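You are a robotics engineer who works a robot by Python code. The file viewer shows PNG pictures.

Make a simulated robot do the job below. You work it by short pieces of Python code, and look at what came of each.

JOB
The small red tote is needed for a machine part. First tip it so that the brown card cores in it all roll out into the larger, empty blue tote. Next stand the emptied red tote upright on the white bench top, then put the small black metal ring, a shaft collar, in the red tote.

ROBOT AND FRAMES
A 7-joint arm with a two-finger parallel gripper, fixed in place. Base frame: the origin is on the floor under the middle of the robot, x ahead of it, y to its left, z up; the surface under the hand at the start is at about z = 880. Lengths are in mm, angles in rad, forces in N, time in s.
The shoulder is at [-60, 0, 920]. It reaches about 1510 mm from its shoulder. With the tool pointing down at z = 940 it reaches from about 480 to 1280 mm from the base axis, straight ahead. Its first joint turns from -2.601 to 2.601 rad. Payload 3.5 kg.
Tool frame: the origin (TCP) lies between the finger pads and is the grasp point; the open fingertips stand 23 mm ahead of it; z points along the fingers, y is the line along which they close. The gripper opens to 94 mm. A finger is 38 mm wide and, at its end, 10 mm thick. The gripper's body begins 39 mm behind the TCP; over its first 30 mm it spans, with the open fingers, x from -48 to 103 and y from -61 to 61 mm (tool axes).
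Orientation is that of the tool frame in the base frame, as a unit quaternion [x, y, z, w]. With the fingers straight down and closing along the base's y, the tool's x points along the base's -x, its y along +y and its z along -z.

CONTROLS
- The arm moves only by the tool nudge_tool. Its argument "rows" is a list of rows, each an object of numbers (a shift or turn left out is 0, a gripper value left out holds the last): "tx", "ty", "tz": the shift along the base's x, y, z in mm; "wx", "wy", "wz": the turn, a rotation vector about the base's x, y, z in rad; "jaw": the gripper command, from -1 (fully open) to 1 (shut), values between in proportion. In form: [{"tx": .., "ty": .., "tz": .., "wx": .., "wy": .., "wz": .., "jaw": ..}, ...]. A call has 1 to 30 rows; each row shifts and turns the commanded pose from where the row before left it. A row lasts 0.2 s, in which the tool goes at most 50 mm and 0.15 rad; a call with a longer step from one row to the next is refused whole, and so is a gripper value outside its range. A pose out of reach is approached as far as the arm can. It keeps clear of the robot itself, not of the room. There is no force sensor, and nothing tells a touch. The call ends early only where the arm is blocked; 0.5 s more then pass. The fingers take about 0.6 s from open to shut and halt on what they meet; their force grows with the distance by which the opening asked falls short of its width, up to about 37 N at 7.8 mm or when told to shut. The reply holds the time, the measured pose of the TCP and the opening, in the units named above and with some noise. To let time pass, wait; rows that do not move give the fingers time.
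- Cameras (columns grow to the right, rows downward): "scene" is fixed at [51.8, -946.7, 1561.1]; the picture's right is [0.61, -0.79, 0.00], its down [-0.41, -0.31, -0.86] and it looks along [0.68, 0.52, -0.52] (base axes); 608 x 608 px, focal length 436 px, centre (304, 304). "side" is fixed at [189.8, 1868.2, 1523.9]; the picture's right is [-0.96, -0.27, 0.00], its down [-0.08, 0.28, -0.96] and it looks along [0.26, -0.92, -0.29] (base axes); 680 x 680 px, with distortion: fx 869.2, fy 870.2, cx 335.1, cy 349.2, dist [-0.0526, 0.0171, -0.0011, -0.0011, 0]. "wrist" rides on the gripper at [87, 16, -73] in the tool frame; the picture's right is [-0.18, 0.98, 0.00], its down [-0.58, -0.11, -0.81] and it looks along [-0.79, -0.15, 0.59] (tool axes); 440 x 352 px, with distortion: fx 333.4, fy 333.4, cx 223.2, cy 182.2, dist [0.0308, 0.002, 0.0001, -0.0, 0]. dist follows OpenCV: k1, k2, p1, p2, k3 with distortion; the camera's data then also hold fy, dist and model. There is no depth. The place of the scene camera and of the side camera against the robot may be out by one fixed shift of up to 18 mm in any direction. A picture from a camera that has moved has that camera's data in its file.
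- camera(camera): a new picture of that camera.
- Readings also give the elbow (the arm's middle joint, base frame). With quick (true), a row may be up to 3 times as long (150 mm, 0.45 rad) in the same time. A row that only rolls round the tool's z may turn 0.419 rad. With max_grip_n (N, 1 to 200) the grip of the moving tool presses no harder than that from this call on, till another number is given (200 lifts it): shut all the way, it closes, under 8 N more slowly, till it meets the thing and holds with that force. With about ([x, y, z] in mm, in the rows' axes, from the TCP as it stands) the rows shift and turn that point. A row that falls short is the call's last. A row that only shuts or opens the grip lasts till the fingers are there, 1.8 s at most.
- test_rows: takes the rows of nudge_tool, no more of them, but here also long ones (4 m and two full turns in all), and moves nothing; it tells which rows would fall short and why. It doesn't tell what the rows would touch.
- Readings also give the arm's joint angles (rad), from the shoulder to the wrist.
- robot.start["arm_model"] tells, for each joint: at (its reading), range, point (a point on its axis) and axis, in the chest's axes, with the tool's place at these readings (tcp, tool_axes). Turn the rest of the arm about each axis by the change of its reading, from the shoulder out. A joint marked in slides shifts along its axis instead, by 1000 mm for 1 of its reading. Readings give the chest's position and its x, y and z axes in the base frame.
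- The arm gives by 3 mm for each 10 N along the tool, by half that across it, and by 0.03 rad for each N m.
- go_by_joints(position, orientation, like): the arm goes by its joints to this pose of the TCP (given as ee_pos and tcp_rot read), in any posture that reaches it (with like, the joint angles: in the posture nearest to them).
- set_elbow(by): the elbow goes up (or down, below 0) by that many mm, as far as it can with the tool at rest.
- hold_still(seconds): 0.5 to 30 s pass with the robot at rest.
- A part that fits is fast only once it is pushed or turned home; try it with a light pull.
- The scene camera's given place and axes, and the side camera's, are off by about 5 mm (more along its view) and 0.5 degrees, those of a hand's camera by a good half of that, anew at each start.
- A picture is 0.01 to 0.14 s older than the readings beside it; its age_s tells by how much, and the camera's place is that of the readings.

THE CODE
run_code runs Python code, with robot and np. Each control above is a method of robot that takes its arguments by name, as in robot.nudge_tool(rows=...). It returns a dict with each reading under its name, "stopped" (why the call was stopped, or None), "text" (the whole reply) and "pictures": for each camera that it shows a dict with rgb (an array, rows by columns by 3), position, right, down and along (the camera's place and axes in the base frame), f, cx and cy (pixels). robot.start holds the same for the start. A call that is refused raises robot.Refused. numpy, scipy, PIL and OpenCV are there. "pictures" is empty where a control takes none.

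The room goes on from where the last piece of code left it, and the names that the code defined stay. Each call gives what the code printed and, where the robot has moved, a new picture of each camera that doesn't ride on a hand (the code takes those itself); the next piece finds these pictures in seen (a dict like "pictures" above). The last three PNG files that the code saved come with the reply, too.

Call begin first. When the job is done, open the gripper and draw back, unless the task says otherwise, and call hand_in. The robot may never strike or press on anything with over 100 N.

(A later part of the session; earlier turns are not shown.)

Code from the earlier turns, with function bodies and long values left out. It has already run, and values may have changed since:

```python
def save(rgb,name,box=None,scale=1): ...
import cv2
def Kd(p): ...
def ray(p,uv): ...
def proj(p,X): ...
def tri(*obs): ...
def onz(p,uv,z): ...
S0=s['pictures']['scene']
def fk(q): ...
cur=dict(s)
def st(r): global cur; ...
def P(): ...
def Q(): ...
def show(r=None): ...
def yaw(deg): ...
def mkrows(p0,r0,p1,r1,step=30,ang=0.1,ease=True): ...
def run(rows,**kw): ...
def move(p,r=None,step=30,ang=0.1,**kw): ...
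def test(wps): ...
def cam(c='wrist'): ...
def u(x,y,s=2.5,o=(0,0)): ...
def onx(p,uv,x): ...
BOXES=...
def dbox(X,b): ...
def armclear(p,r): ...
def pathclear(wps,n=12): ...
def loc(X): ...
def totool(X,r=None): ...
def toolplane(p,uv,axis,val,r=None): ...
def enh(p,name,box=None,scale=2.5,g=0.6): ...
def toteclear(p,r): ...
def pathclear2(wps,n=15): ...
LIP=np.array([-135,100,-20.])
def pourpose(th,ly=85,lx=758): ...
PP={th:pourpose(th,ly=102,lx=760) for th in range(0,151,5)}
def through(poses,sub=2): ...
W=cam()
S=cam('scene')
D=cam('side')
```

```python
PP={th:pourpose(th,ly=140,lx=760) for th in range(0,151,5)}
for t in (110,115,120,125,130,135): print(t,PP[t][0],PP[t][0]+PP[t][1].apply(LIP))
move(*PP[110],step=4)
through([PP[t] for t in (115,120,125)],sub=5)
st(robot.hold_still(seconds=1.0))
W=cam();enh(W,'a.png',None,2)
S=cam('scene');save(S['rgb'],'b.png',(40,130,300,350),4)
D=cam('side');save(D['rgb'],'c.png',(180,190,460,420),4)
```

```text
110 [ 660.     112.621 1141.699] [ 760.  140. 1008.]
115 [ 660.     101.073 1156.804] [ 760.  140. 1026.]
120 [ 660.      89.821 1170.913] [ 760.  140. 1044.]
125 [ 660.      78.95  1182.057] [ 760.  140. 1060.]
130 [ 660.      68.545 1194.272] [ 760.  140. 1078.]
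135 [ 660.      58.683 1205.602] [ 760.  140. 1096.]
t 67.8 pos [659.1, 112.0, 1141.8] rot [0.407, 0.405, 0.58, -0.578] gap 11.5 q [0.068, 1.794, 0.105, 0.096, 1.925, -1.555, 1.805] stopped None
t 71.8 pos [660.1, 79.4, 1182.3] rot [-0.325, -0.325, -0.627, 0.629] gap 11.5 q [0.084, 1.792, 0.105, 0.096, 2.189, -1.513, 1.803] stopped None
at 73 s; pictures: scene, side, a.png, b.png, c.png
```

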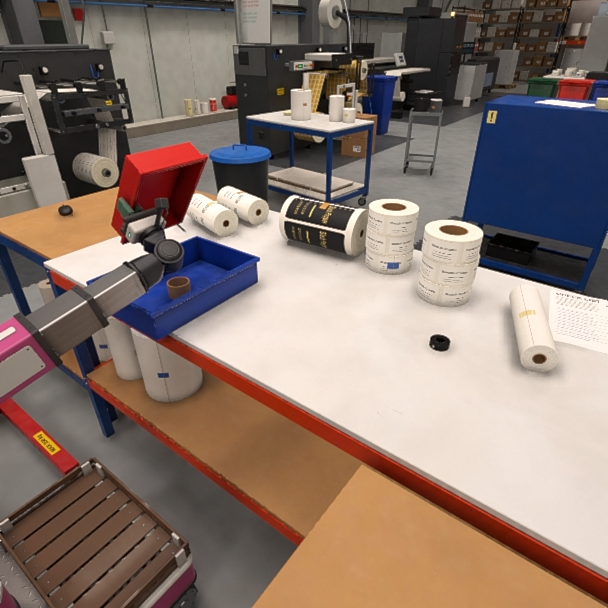

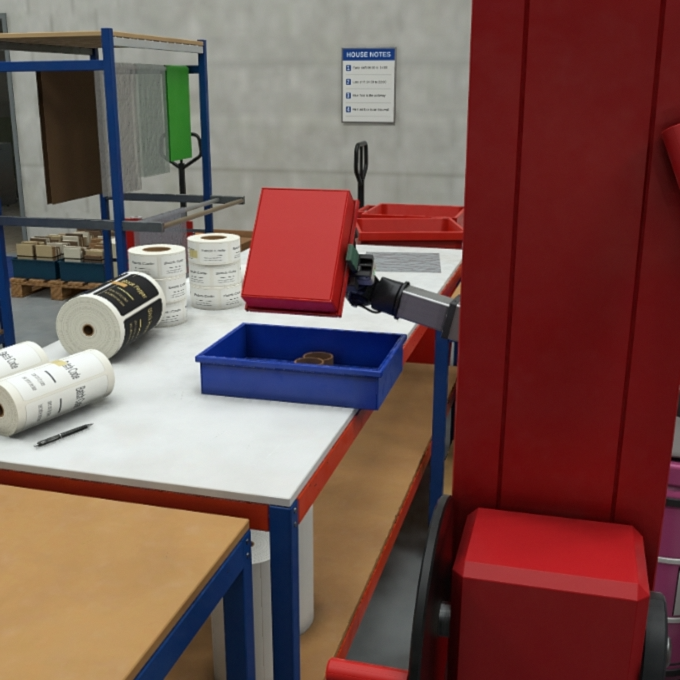

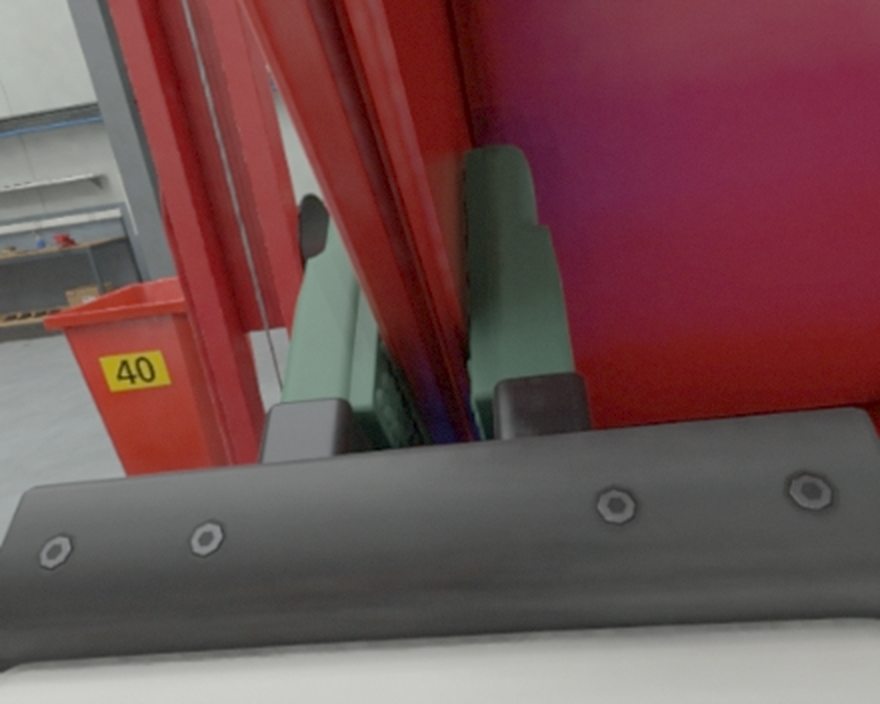

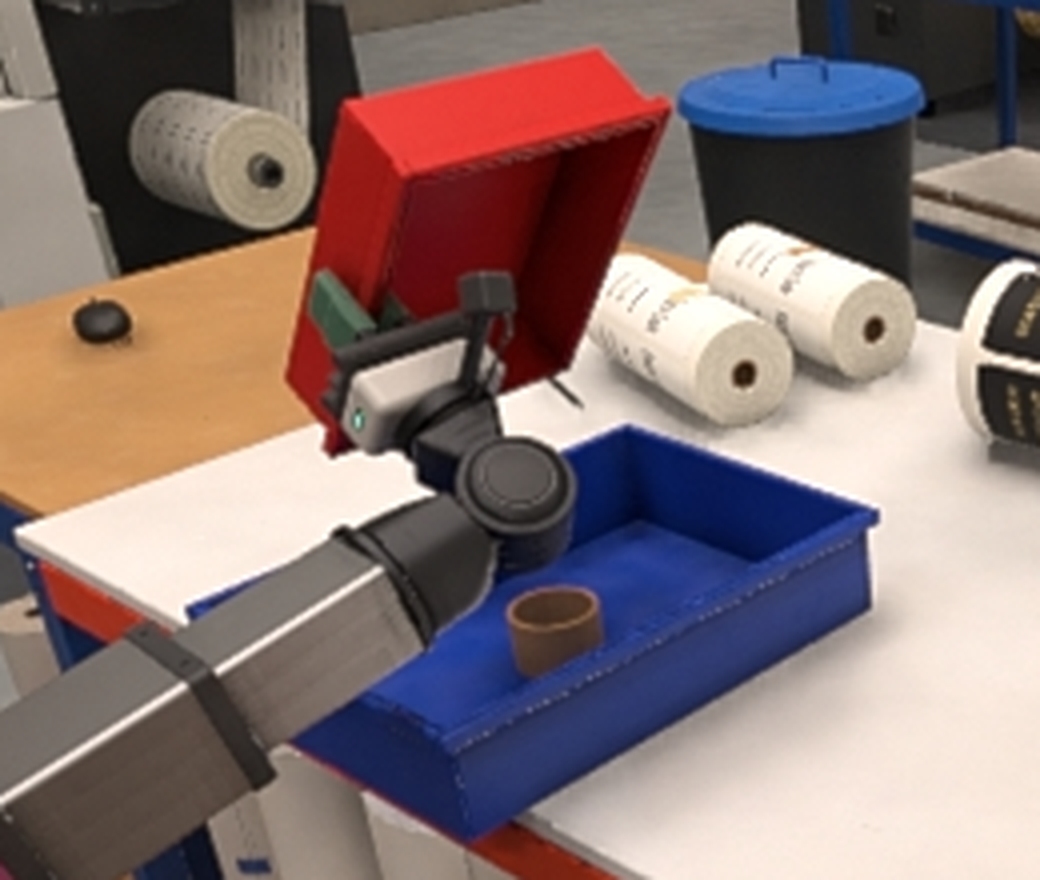

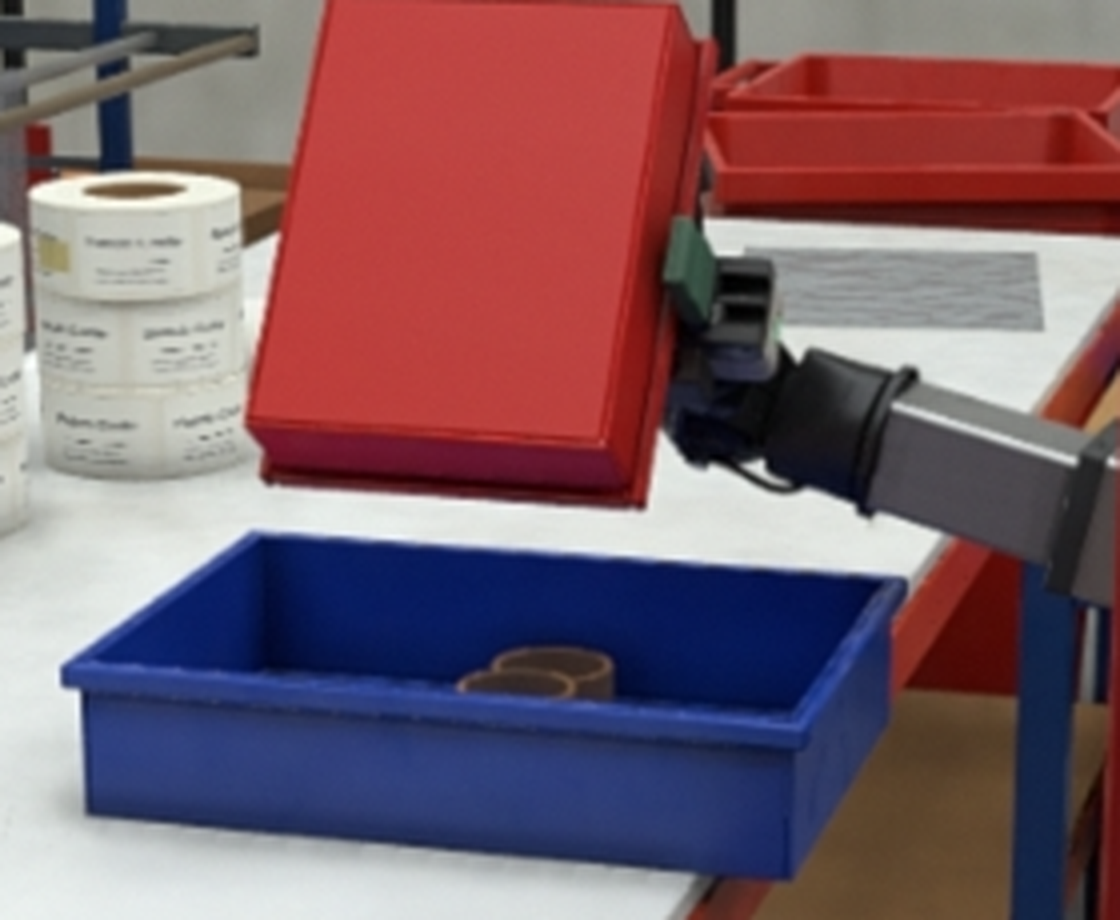

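```python
back=[(PP[t][0]+[0,0,8],PP[t][1]) for t in range(120,-1,-5)]
wps=back+[([660,-330,1052],yaw(-90)),([660,-330,950],yaw(-90))]
test(wps)
through(back[:12],sub=2) and through(back[12:],sub=2)
pathclear2(wps[-2:])
move(*wps[-2],step=25)
W=cam();enh(W,'a.png',None,2)
S=cam('scene');save(S['rgb'],'b.png',(70,200,400,420),3.2)
```

```text
every row is in reach
t 78.0 pos [660.5, 216.7, 1148.9] rot [0.594, 0.597, 0.381, -0.381] gap 11.5 q [-0.084, 1.965, 0.126, 0.119, 1.14, -1.667, 1.96] stopped None
t 83.8 pos [660.8, 273.9, 1052.5] rot [0.709, 0.706, 0.0, 0.001] gap 11.5 q [-0.363, 1.948, 0.148, 0.141, -0.002, -1.948, 1.937] stopped None
[ 660. -330. 1052.] arm {'bench': 215, 'blue': 113, 'brown': 460, 'shelf': 658, 'cart': 542} tote {'bench': 117, 'blue': 28, 'brown': 275, 'shelf': 618, 'cart': 680}
[ 660. -330.  950.] arm {'bench': 150, 'blue': 110, 'brown': 394, 'shelf': 609, 'cart': 519} tote {'bench': 15, 'blue': 87, 'brown': 230, 'shelf': 516, 'cart': 585}
t 90.3 pos [660.1, -331.3, 1051.4] rot [0.709, 0.706, 0.0, 0.001] gap 11.5 q [0.431, 1.937, 0.157, 0.152, 0.0, -1.937, 1.145] stopped None
at 90 s; pictures: scene, side, a.png, b.png
```

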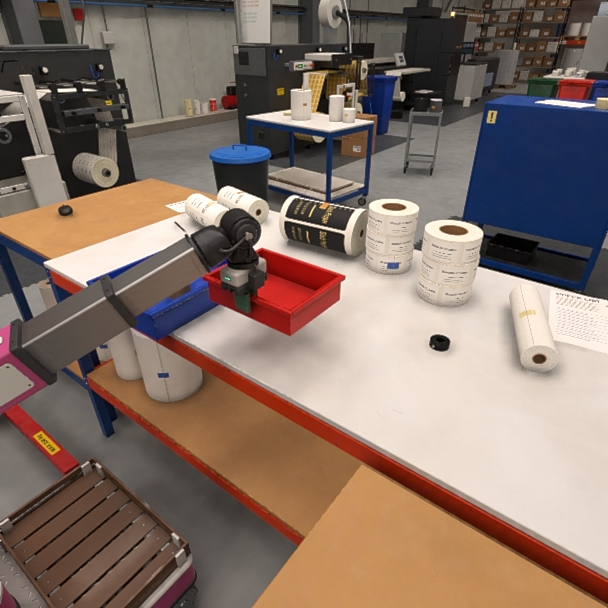

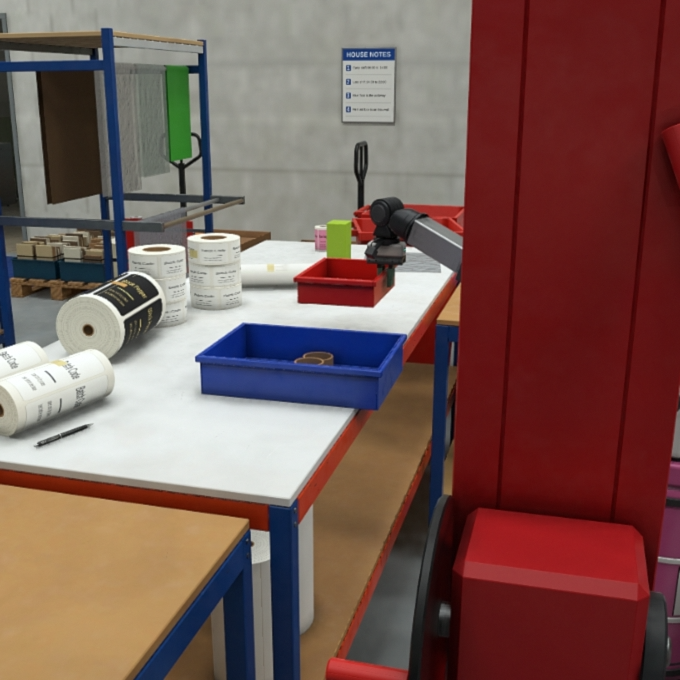

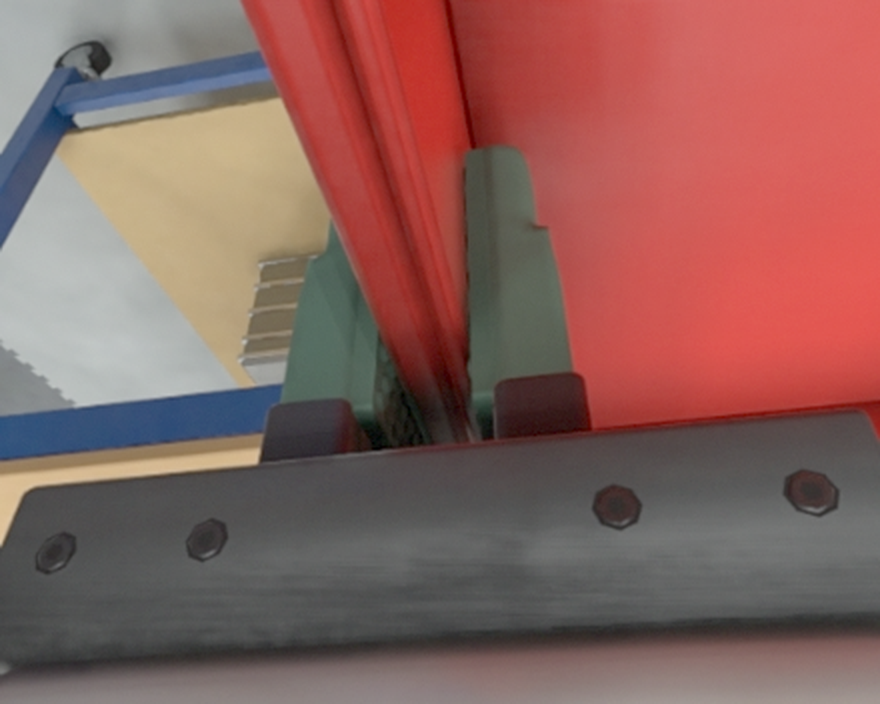

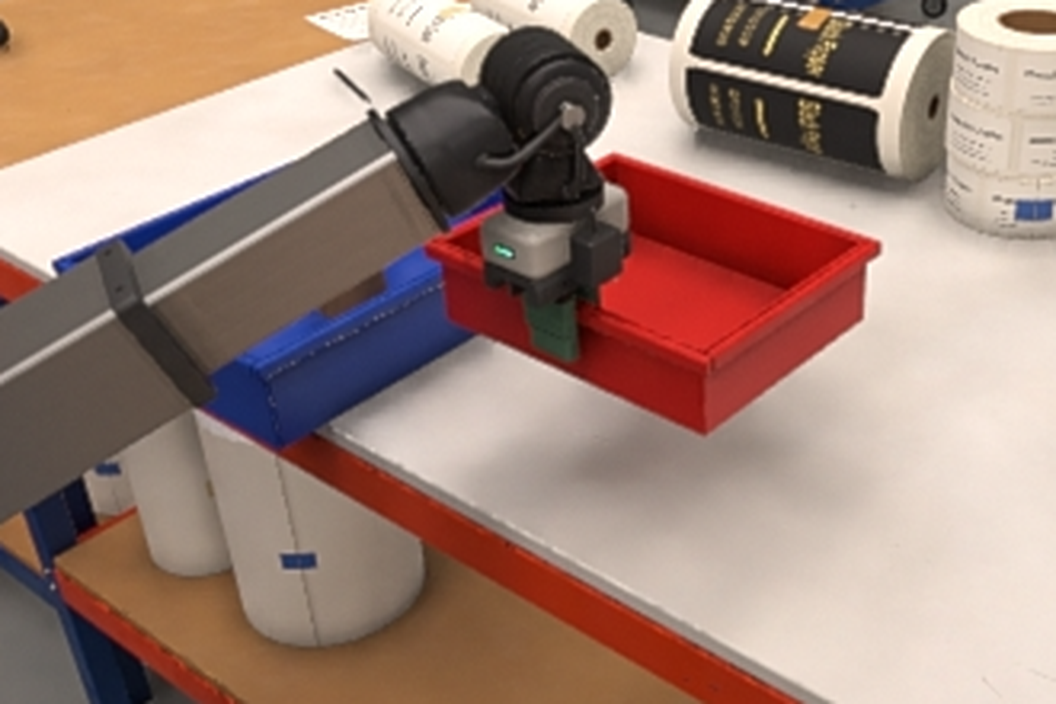

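```python
wps=[([720,-295,1000],yaw(-90)),([720,-295,942],yaw(-90))]
pathclear2(wps)
move(*wps[0],step=18);move(*wps[1],step=12)
Wref=cam();z0=P()[2]
def gray(p): return cv2.cvtColor(np.asarray(p['rgb']).astype(np.uint8),cv2.COLOR_RGB2GRAY).astype(np.float32)
for i in range(4):
    run([{'tz':-2}]);print(round(z0-2*(i+1),1),cur['ee_pos'],cur['tcp_rot'],cur['finger_gap'])
W=cam();enh(W,'a.png',None,2)
S=cam('scene');save(S['rgb'],'b.png',(200,240,380,380),5.5)
D=cam('side');save(D['rgb'],'c.png',(260,230,410,350),6.5)
```

```text
[ 720. -295. 1000.] arm {'bench': 163, 'blue': 96, 'brown': 457, 'shelf': 623, 'cart': 528} tote {'bench': 65, 'blue': 52, 'brown': 273, 'shelf': 566, 'cart': 655}
[ 720. -295.  942.] arm {'bench': 126, 'blue': 71, 'brown': 428, 'shelf': 596, 'cart': 515} tote {'bench': 7, 'blue': 52, 'brown': 282, 'shelf': 508, 'cart': 603}
t 92.2 pos [720.2, -294.3, 1001.5] rot [0.706, 0.708, 0.001, 0.002] gap 11.5 q [0.36, 1.866, 0.169, 0.162, -0.002, -1.862, 1.206] stopped None
t 94.0 pos [719.6, -295.3, 941.8] rot [0.705, 0.709, -0.002, -0.002] gap 11.5 q [0.36, 1.799, 0.162, 0.155, -0.003, -1.803, 1.204] stopped None
939.8 [720.7, -295.3, 938.5] [0.705, 0.709, -0.002, -0.002] 11.5
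937.8 [720.0, -294.5, 937.5] [0.705, 0.709, -0.002, -0.002] 11.5
935.8 [719.9, -294.1, 935.5] [0.705, 0.709, -0.002, -0.002] 11.5
933.8 [720.7, -295.5, 933.2] [0.705, 0.709, -0.001, -0.002] 11.5
at 96 s; pictures: scene, side, a.png, b.png, c.png
```

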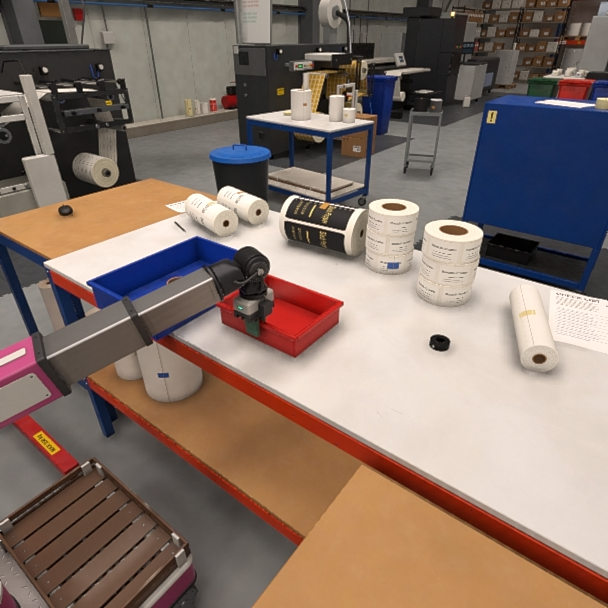

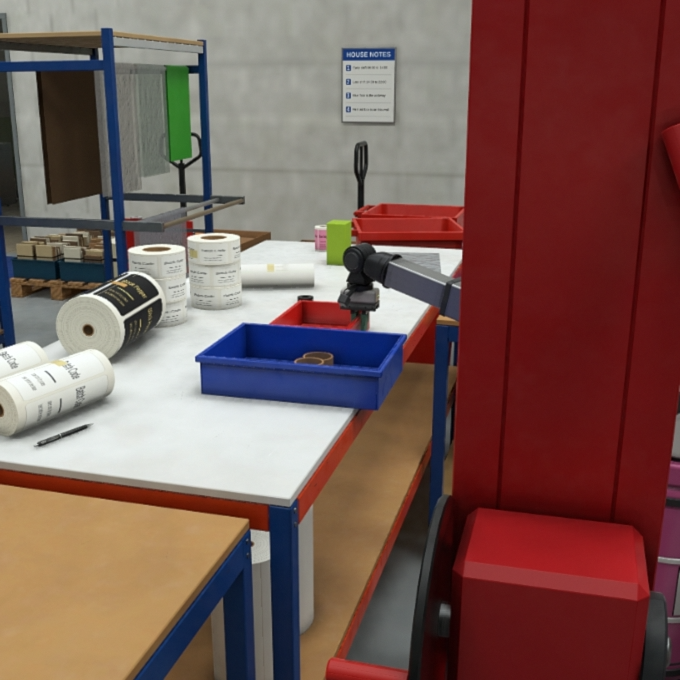

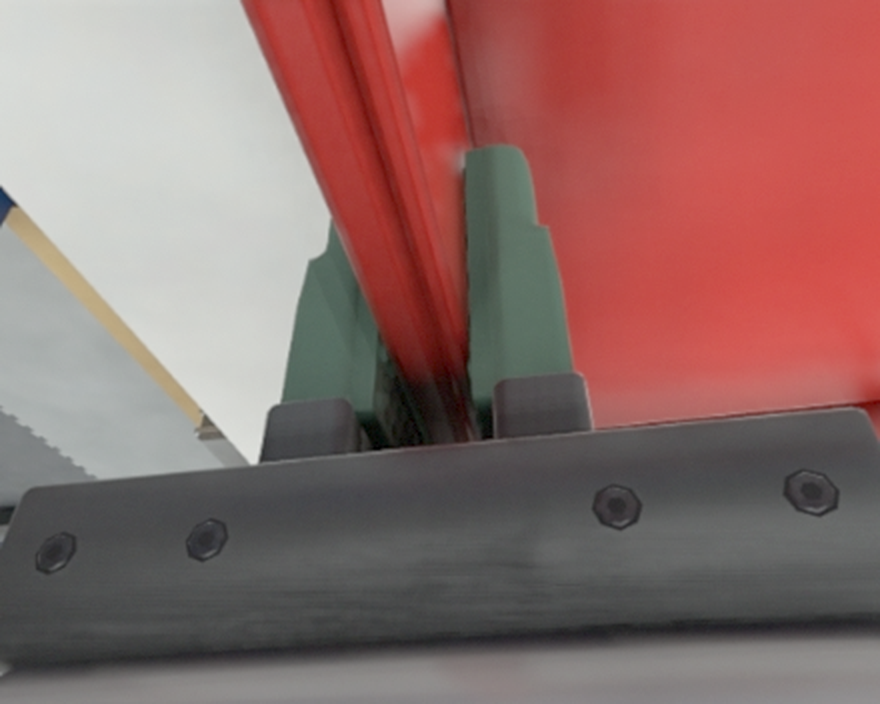

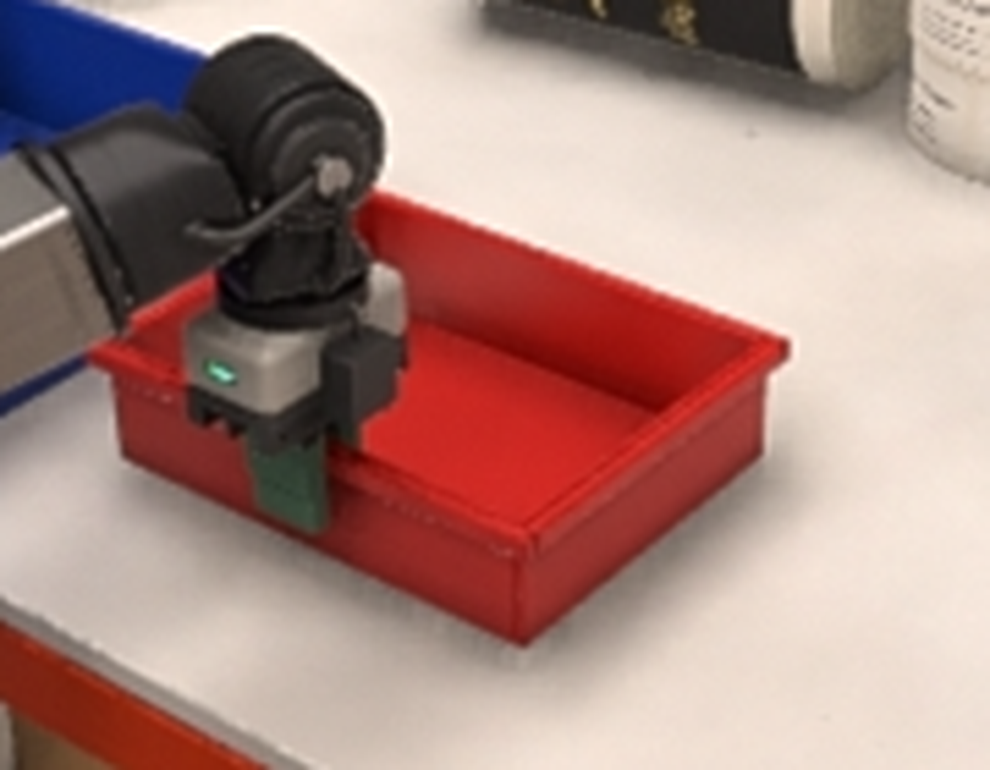

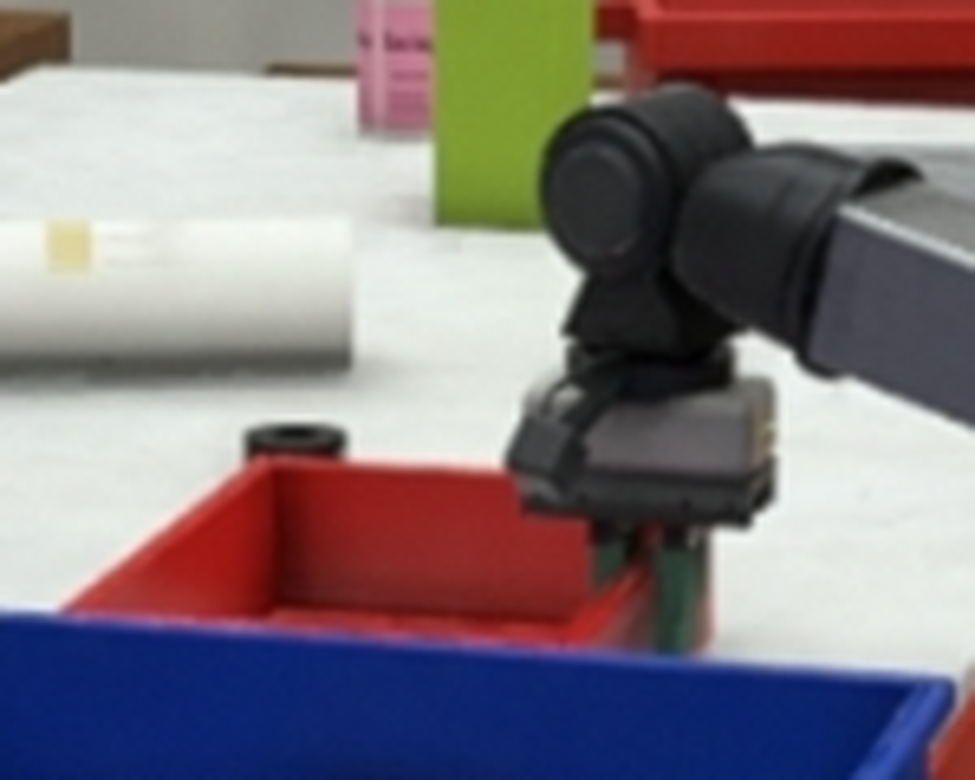

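```python
zc=z0-8
for i in range(6):
    run([{'tz':-2}]);zc-=2
    zs=[cur['ee_pos'][2]]+[robot.camera(camera='side')['ee_pos'][2] if False else st(robot.hold_still(seconds=0.5))['ee_pos'][2] for k in range(2)]
    print(round(zc,1),zs,round(np.mean(zs)-zc,1),cur['tcp_rot'],cur['finger_gap'],cur['joint angles'])
    if np.mean(zs)-zc>1.3: break
W=cam();enh(W,'a.png',None,2)
S=cam('scene');save(S['rgb'],'b.png',(200,240,380,380),5.5)
```

```text
931.8 [931.6, 931.5, 931.5] -0.3 [0.706, 0.709, 0.001, 0.0] 11.5 [0.361, 1.789, 0.161, 0.154, 0.002, -1.789, 1.206]
929.8 [931.0, 931.0, 931.0] 1.2 [0.706, 0.709, 0.001, 0.001] 11.8 [0.361, 1.787, 0.161, 0.154, 0.002, -1.784, 1.204]
927.8 [931.0, 931.0, 931.0] 3.2 [0.706, 0.709, 0.001, 0.001] 11.8 [0.361, 1.787, 0.161, 0.154, 0.002, -1.785, 1.204]
at 101 s; pictures: scene, side, a.png, b.png
```

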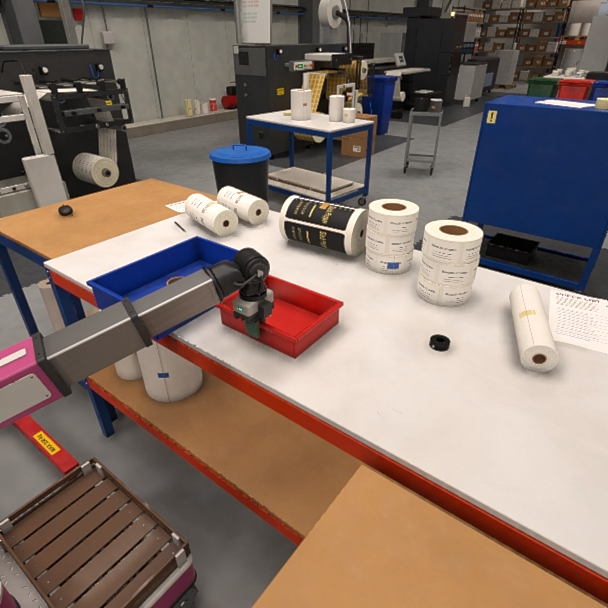

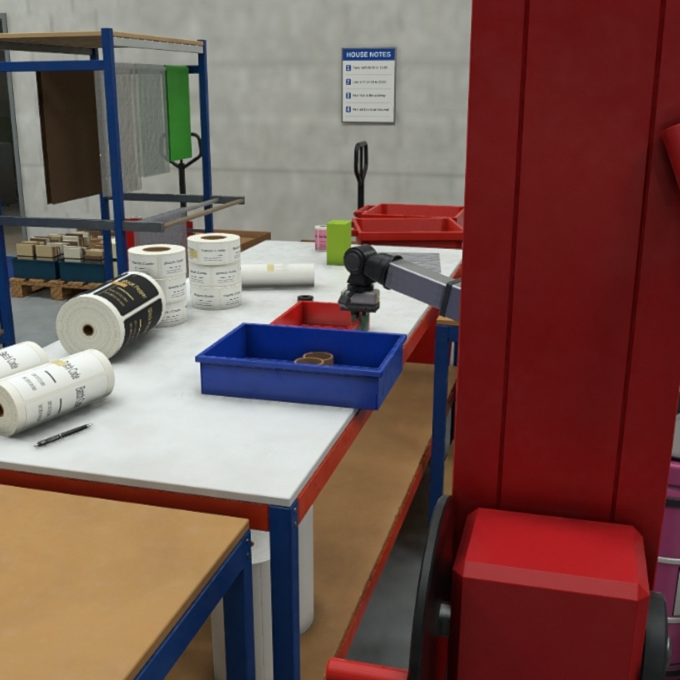

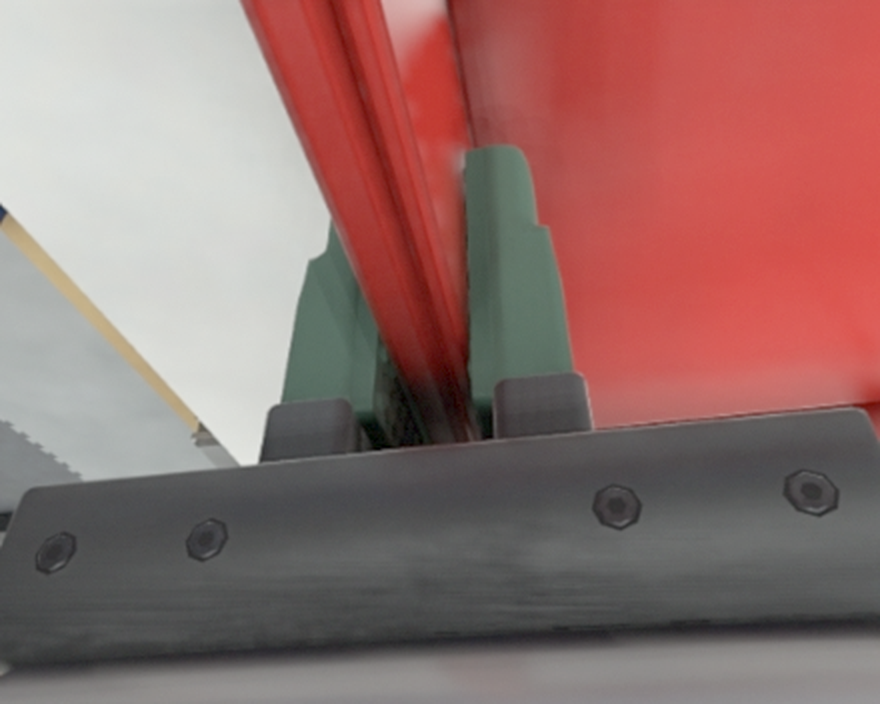

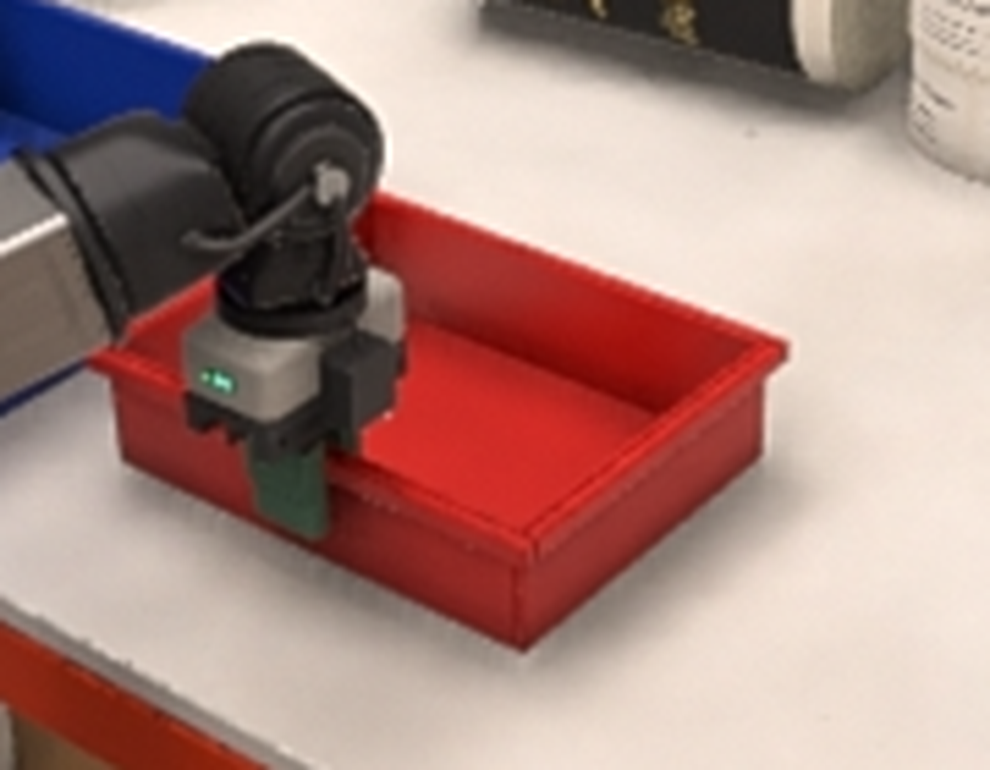

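```python
run([{'tz':2.7}]);run([{'jaw':0.5}]);run([{'jaw':0.0}]);show()
BOXES['red']=([708,-435,880],[930,-155,955])
print('rolls',onz(S0,(444,297),882),onz(S0,(390,267),882),onz(S0,(540,370),882),onz(S0,(525,310),882))
move([720,-295,1010],None,step=15)
wps=[([960,-580,1020],yaw(-70))]
pathclear(wps);test(wps)
run([{'jaw':-1}])
move(*wps[0],step=30)
C1=cam();save(C1['rgb'],'a.png',None,2.5)
```

```text
t 102.6 pos [721.1, -295.3, 930.6] rot [0.705, 0.709, -0.001, -0.003] gap 46.8 q [0.361, 1.785, 0.161, 0.155, 0.0, -1.796, 1.204] stopped None
rolls [1243.742 -578.152  882.   ] [1329.746 -345.289  882.   ] [1047.993 -899.283  882.   ] [1316.219 -797.77   882.   ]
t 105.1 pos [720.4, -294.0, 1008.9] rot [0.705, 0.709, -0.001, -0.003] gap 46.8 q [0.361, 1.874, 0.171, 0.166, 0.0, -1.885, 1.204] stopped None
[ 960. -580. 1020.] {'bench': 130, 'blue': 100, 'brown': 323, 'shelf': 607, 'cart': 515, 'red': 102}
every row is in reach
t 110.3 pos [958.3, -577.2, 1019.9] rot [0.577, 0.817, 0.001, 0.0] gap 93.5 q [0.517, 1.801, 0.333, 0.328, 0.002, -1.799, 0.712] stopped None
at 110 s; pictures: scene, side, a.png
```

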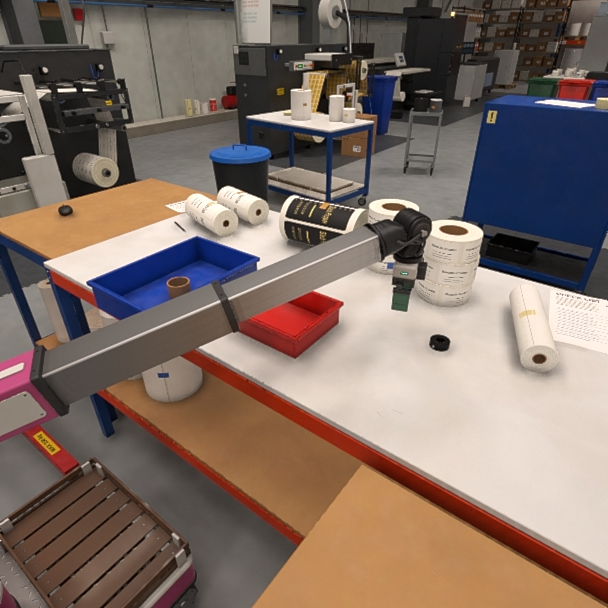

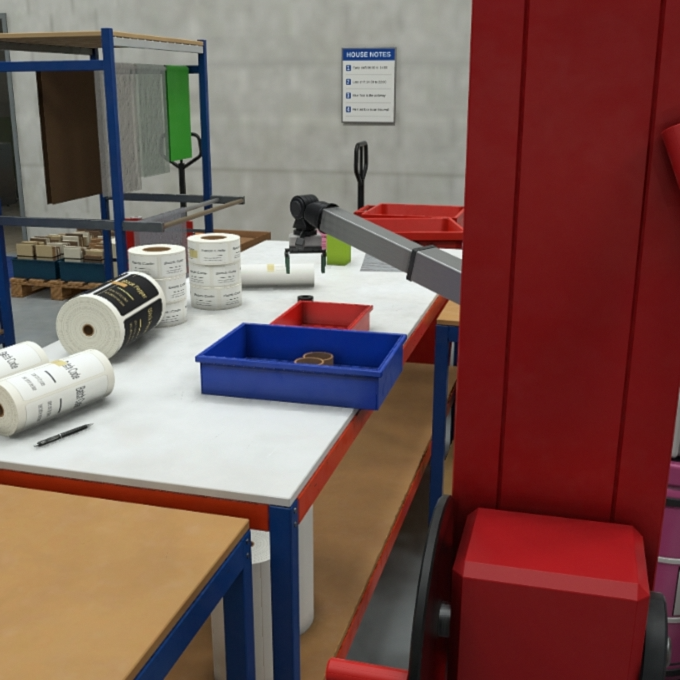

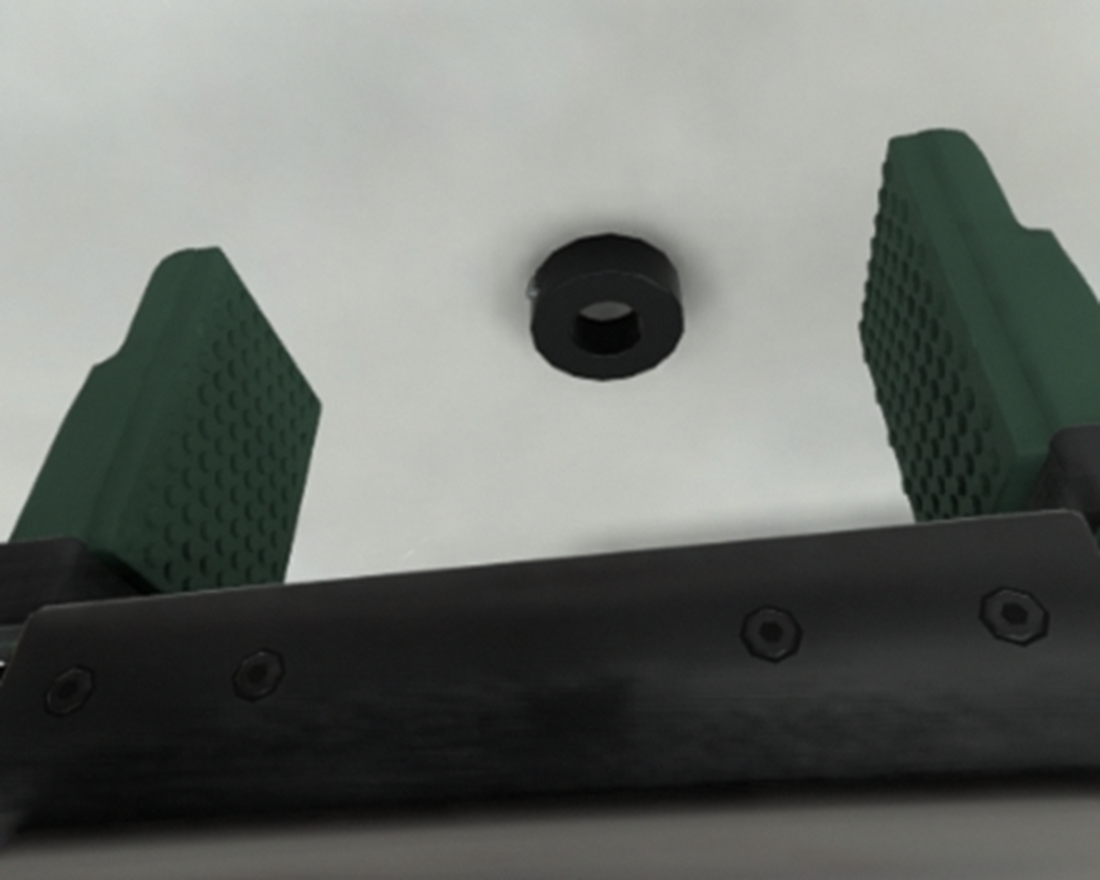

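```python
print(onz(C1,u(607,326),900))
wps=[([930,-700,975],yaw(10))]
pathclear(wps);test(wps)
move(*wps[0],step=25,ang=0.12)
C2=cam();enh(C2,'a.png',None,2.5,0.7)
enh(C1,'b.png',(200,80,290,165),10,0.6)
```

```text
[ 990.273 -679.826  900.   ]
[ 930. -700.  975.] {'bench': 108, 'blue': 149, 'brown': 246, 'shelf': 596, 'cart': 507, 'red': 92}
every row is in reach
t 113.7 pos [929.6, -701.6, 978.5] rot [-0.089, 0.996, 0.001, 0.002] gap 93.5 q [0.616, 1.759, 0.349, 0.344, 0.002, -1.758, -0.792] stopped None
at 114 s; pictures: scene, side, a.png, b.png
```

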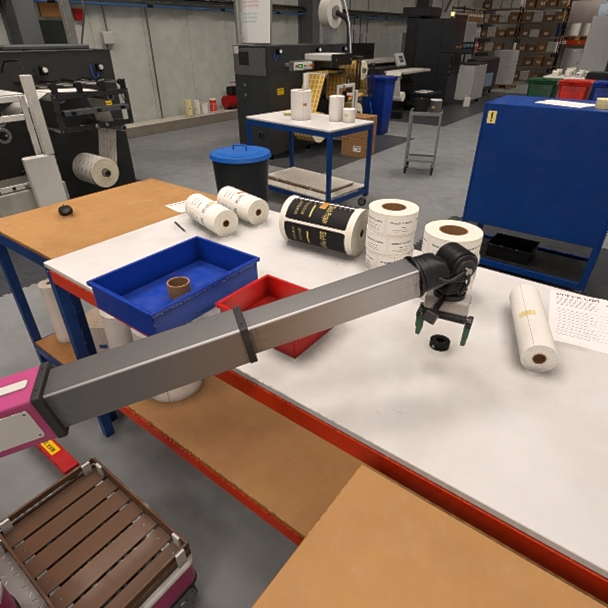

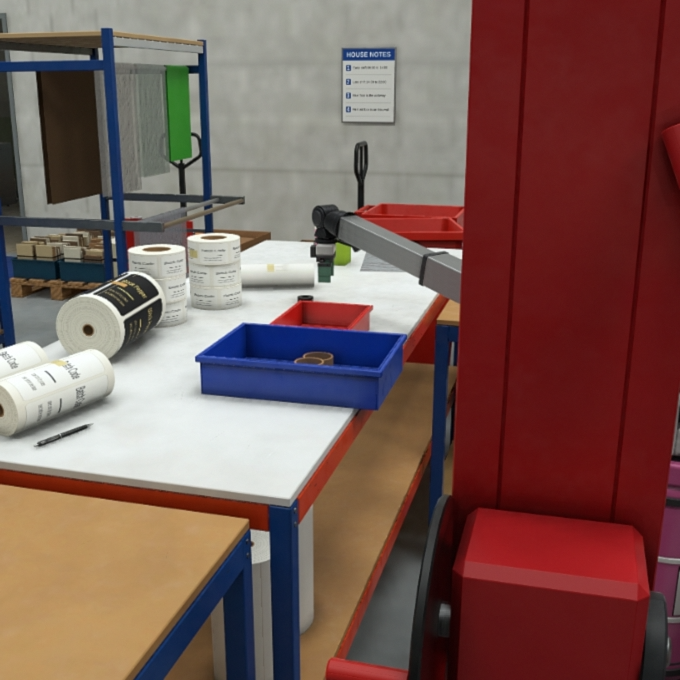

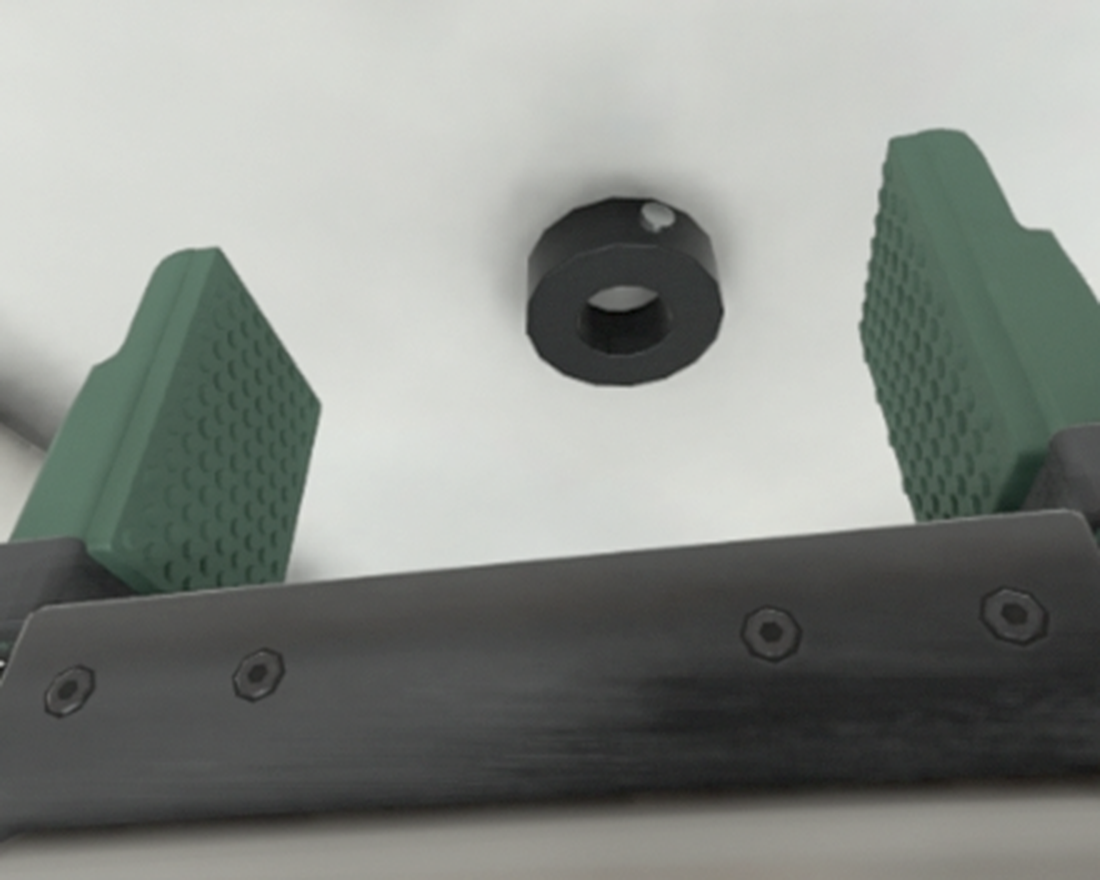

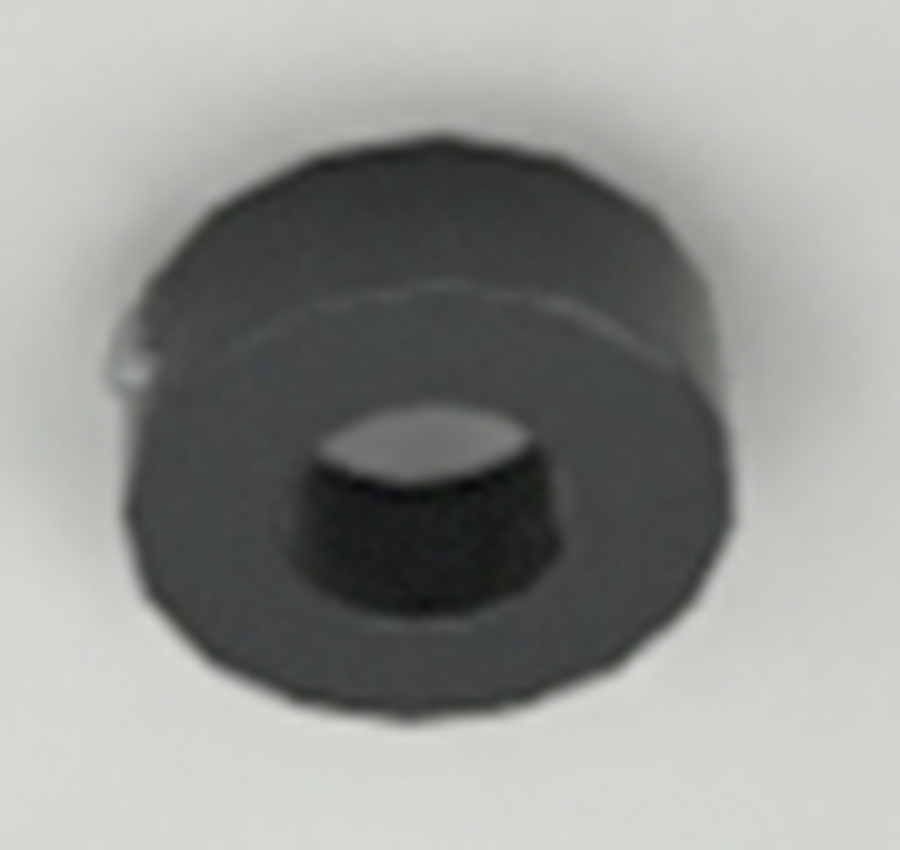

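```python
Cc,res=tri((C1,u(430,505,10,(200,80))),(C2,u(625,316)));print(Cc,res)
print('dia',np.linalg.norm(onz(C2,u(527,322),Cc[2])-onz(C2,u(723,310),Cc[2])))
for z in (878,882,886): print(z,np.linalg.norm((onz(C2,u(622,197),z)-Cc)[:2]),np.linalg.norm((onz(C1,u(440,135,10,(200,80)),z)-Cc)[:2]))
sc=onz(C2,u(657,215),Cc[2]-9)-Cc;print('screw',sc,np.degrees(np.arctan2(-sc[1],-sc[0])))
RC=yaw(-12)
wps=[([Cc[0],Cc[1],945],RC),([Cc[0],Cc[1],907],RC)]
pathclear(wps);test(wps)
move(*wps[0],step=15)
C3=cam();enh(C3,'a.png',None,2.5,0.7)
```

```text
[ 992.2   -685.211  895.468] [1.0, 1.0]
dia 50.64637000921173
878 22.336234288435055 25.253515538194645
882 25.336554303784823 28.467890321537627
886 28.33738843186776 31.68421422504518
screw [-23.342   6.356  -9.   ] -15.23270577804649
[ 992.2   -685.211  945.   ] {'bench': 82, 'blue': 172, 'brown': 243, 'shelf': 575, 'cart': 501, 'red': 54}
[ 992.2   -685.211  907.   ] {'bench': 60, 'blue': 171, 'brown': 228, 'shelf': 555, 'cart': 495, 'red': 34}
every row is in reach
t 115.5 pos [992.7, -685.5, 944.1] rot [0.106, 0.994, -0.002, -0.001] gap 93.5 q [0.576, 1.728, 0.368, 0.363, -0.005, -1.726, -0.367] stopped None
at 115 s; pictures: scene, side, a.png
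```

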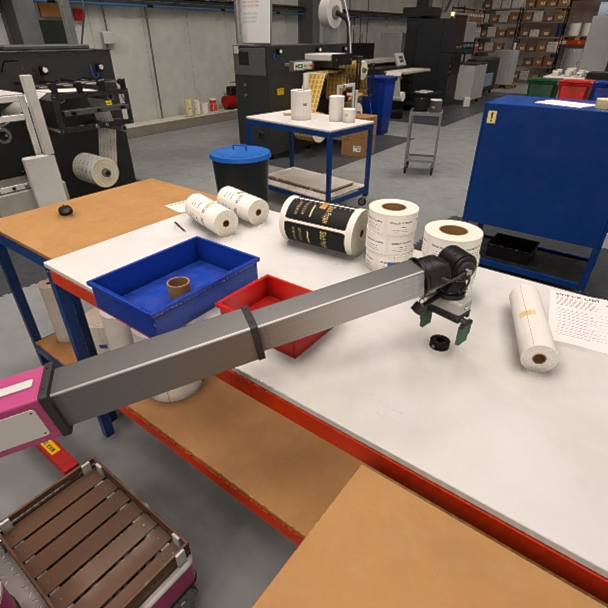

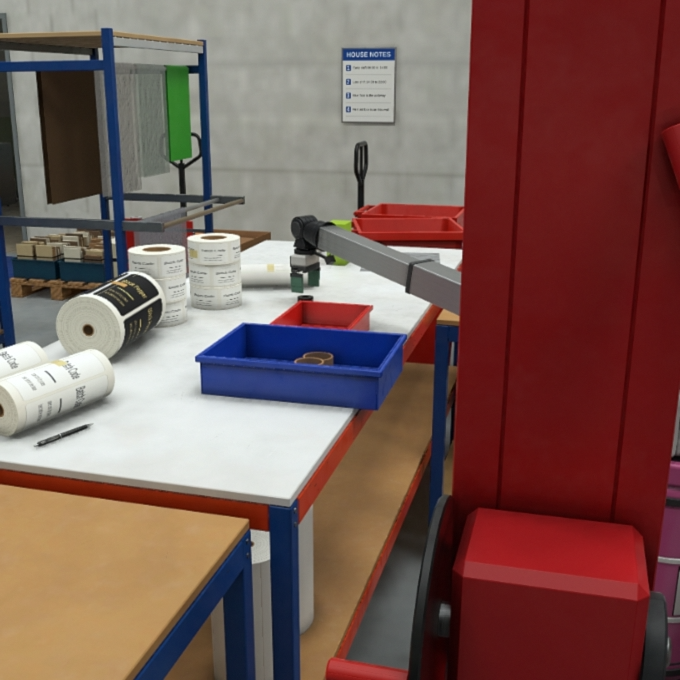

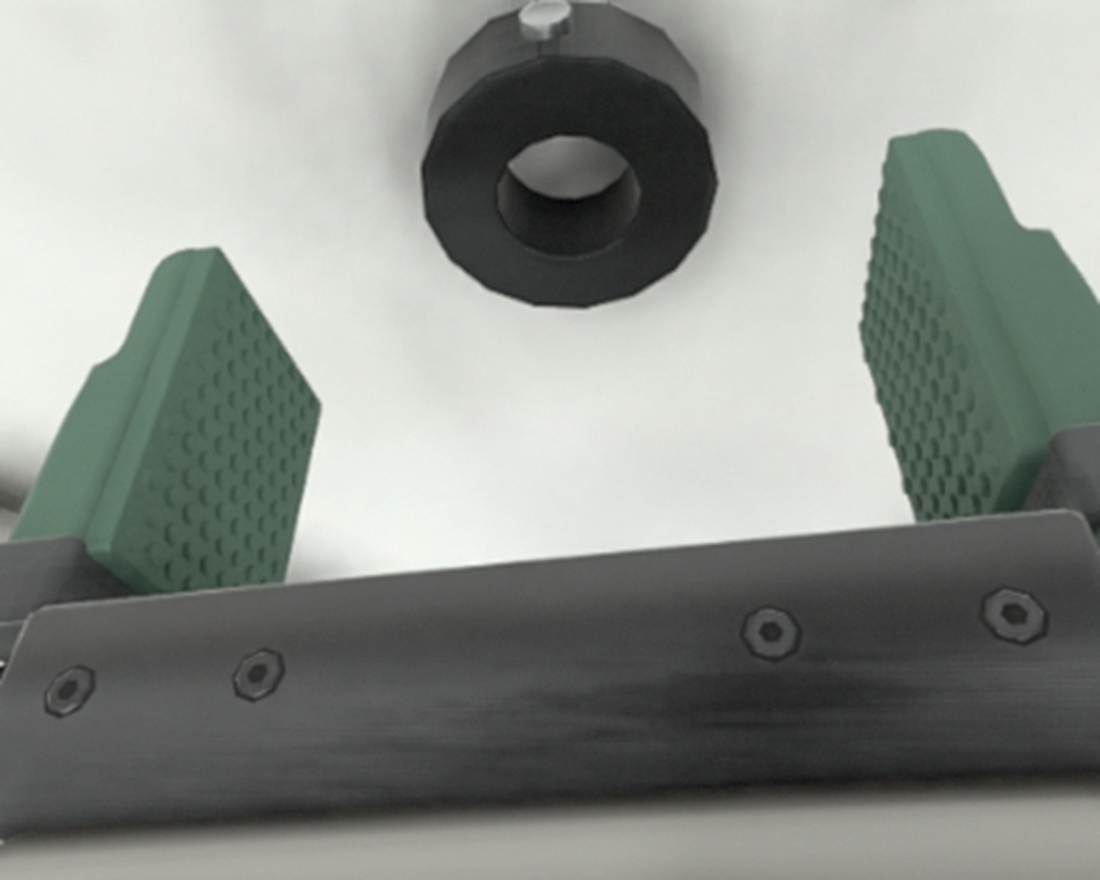

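```python
Cc,res=tri((C1,u(430,505,10,(200,80))),(C2,u(625,316)),(C3,u(569,196)));print(Cc,res,totool(onz(C3,u(569,196),Cc[2])))
c3=onz(C3,u(569,196),Cc[2]);tg=(Cc+c3)/2
move([tg[0],tg[1],915],RC,step=10)
move([tg[0],tg[1],906.5],RC,step=4)
C4=cam();enh(C4,'a.png',None,2,0.7)
run([{'jaw':-0.3}]);run([{'jaw':1}]);show();zg=P()[2]
run([{'tz':4},{'tz':8},{'tz':12},{'tz':12}]);show()
C5=cam();enh(C5,'b.png',None,2,0.7)
```

```text
[ 992.372 -684.78   895.672] [1.1, 1.1, 0.7] [ 0.032  1.476 48.422]
t 117.4 pos [990.9, -684.1, 915.5] rot [0.105, 0.994, -0.002, 0.0] gap 93.5 q [0.576, 1.705, 0.365, 0.361, -0.005, -1.703, -0.367] stopped None
t 118.7 pos [993.8, -686.1, 906.8] rot [0.104, 0.995, 0.001, 0.003] gap 93.5 q [0.576, 1.698, 0.365, 0.361, 0.005, -1.695, -0.367] stopped None
t 120.3 pos [994.1, -685.8, 906.9] rot [0.1, 0.995, 0.002, 0.002] gap 51.1 q [0.576, 1.698, 0.365, 0.361, 0.005, -1.695, -0.375] stopped None
t 121.5 pos [993.3, -685.2, 942.4] rot [0.101, 0.995, 0.004, 0.003] gap 51.1 q [0.578, 1.726, 0.368, 0.363, 0.007, -1.724, -0.375] stopped None
at 122 s; pictures: scene, side, a.png, b.png
```

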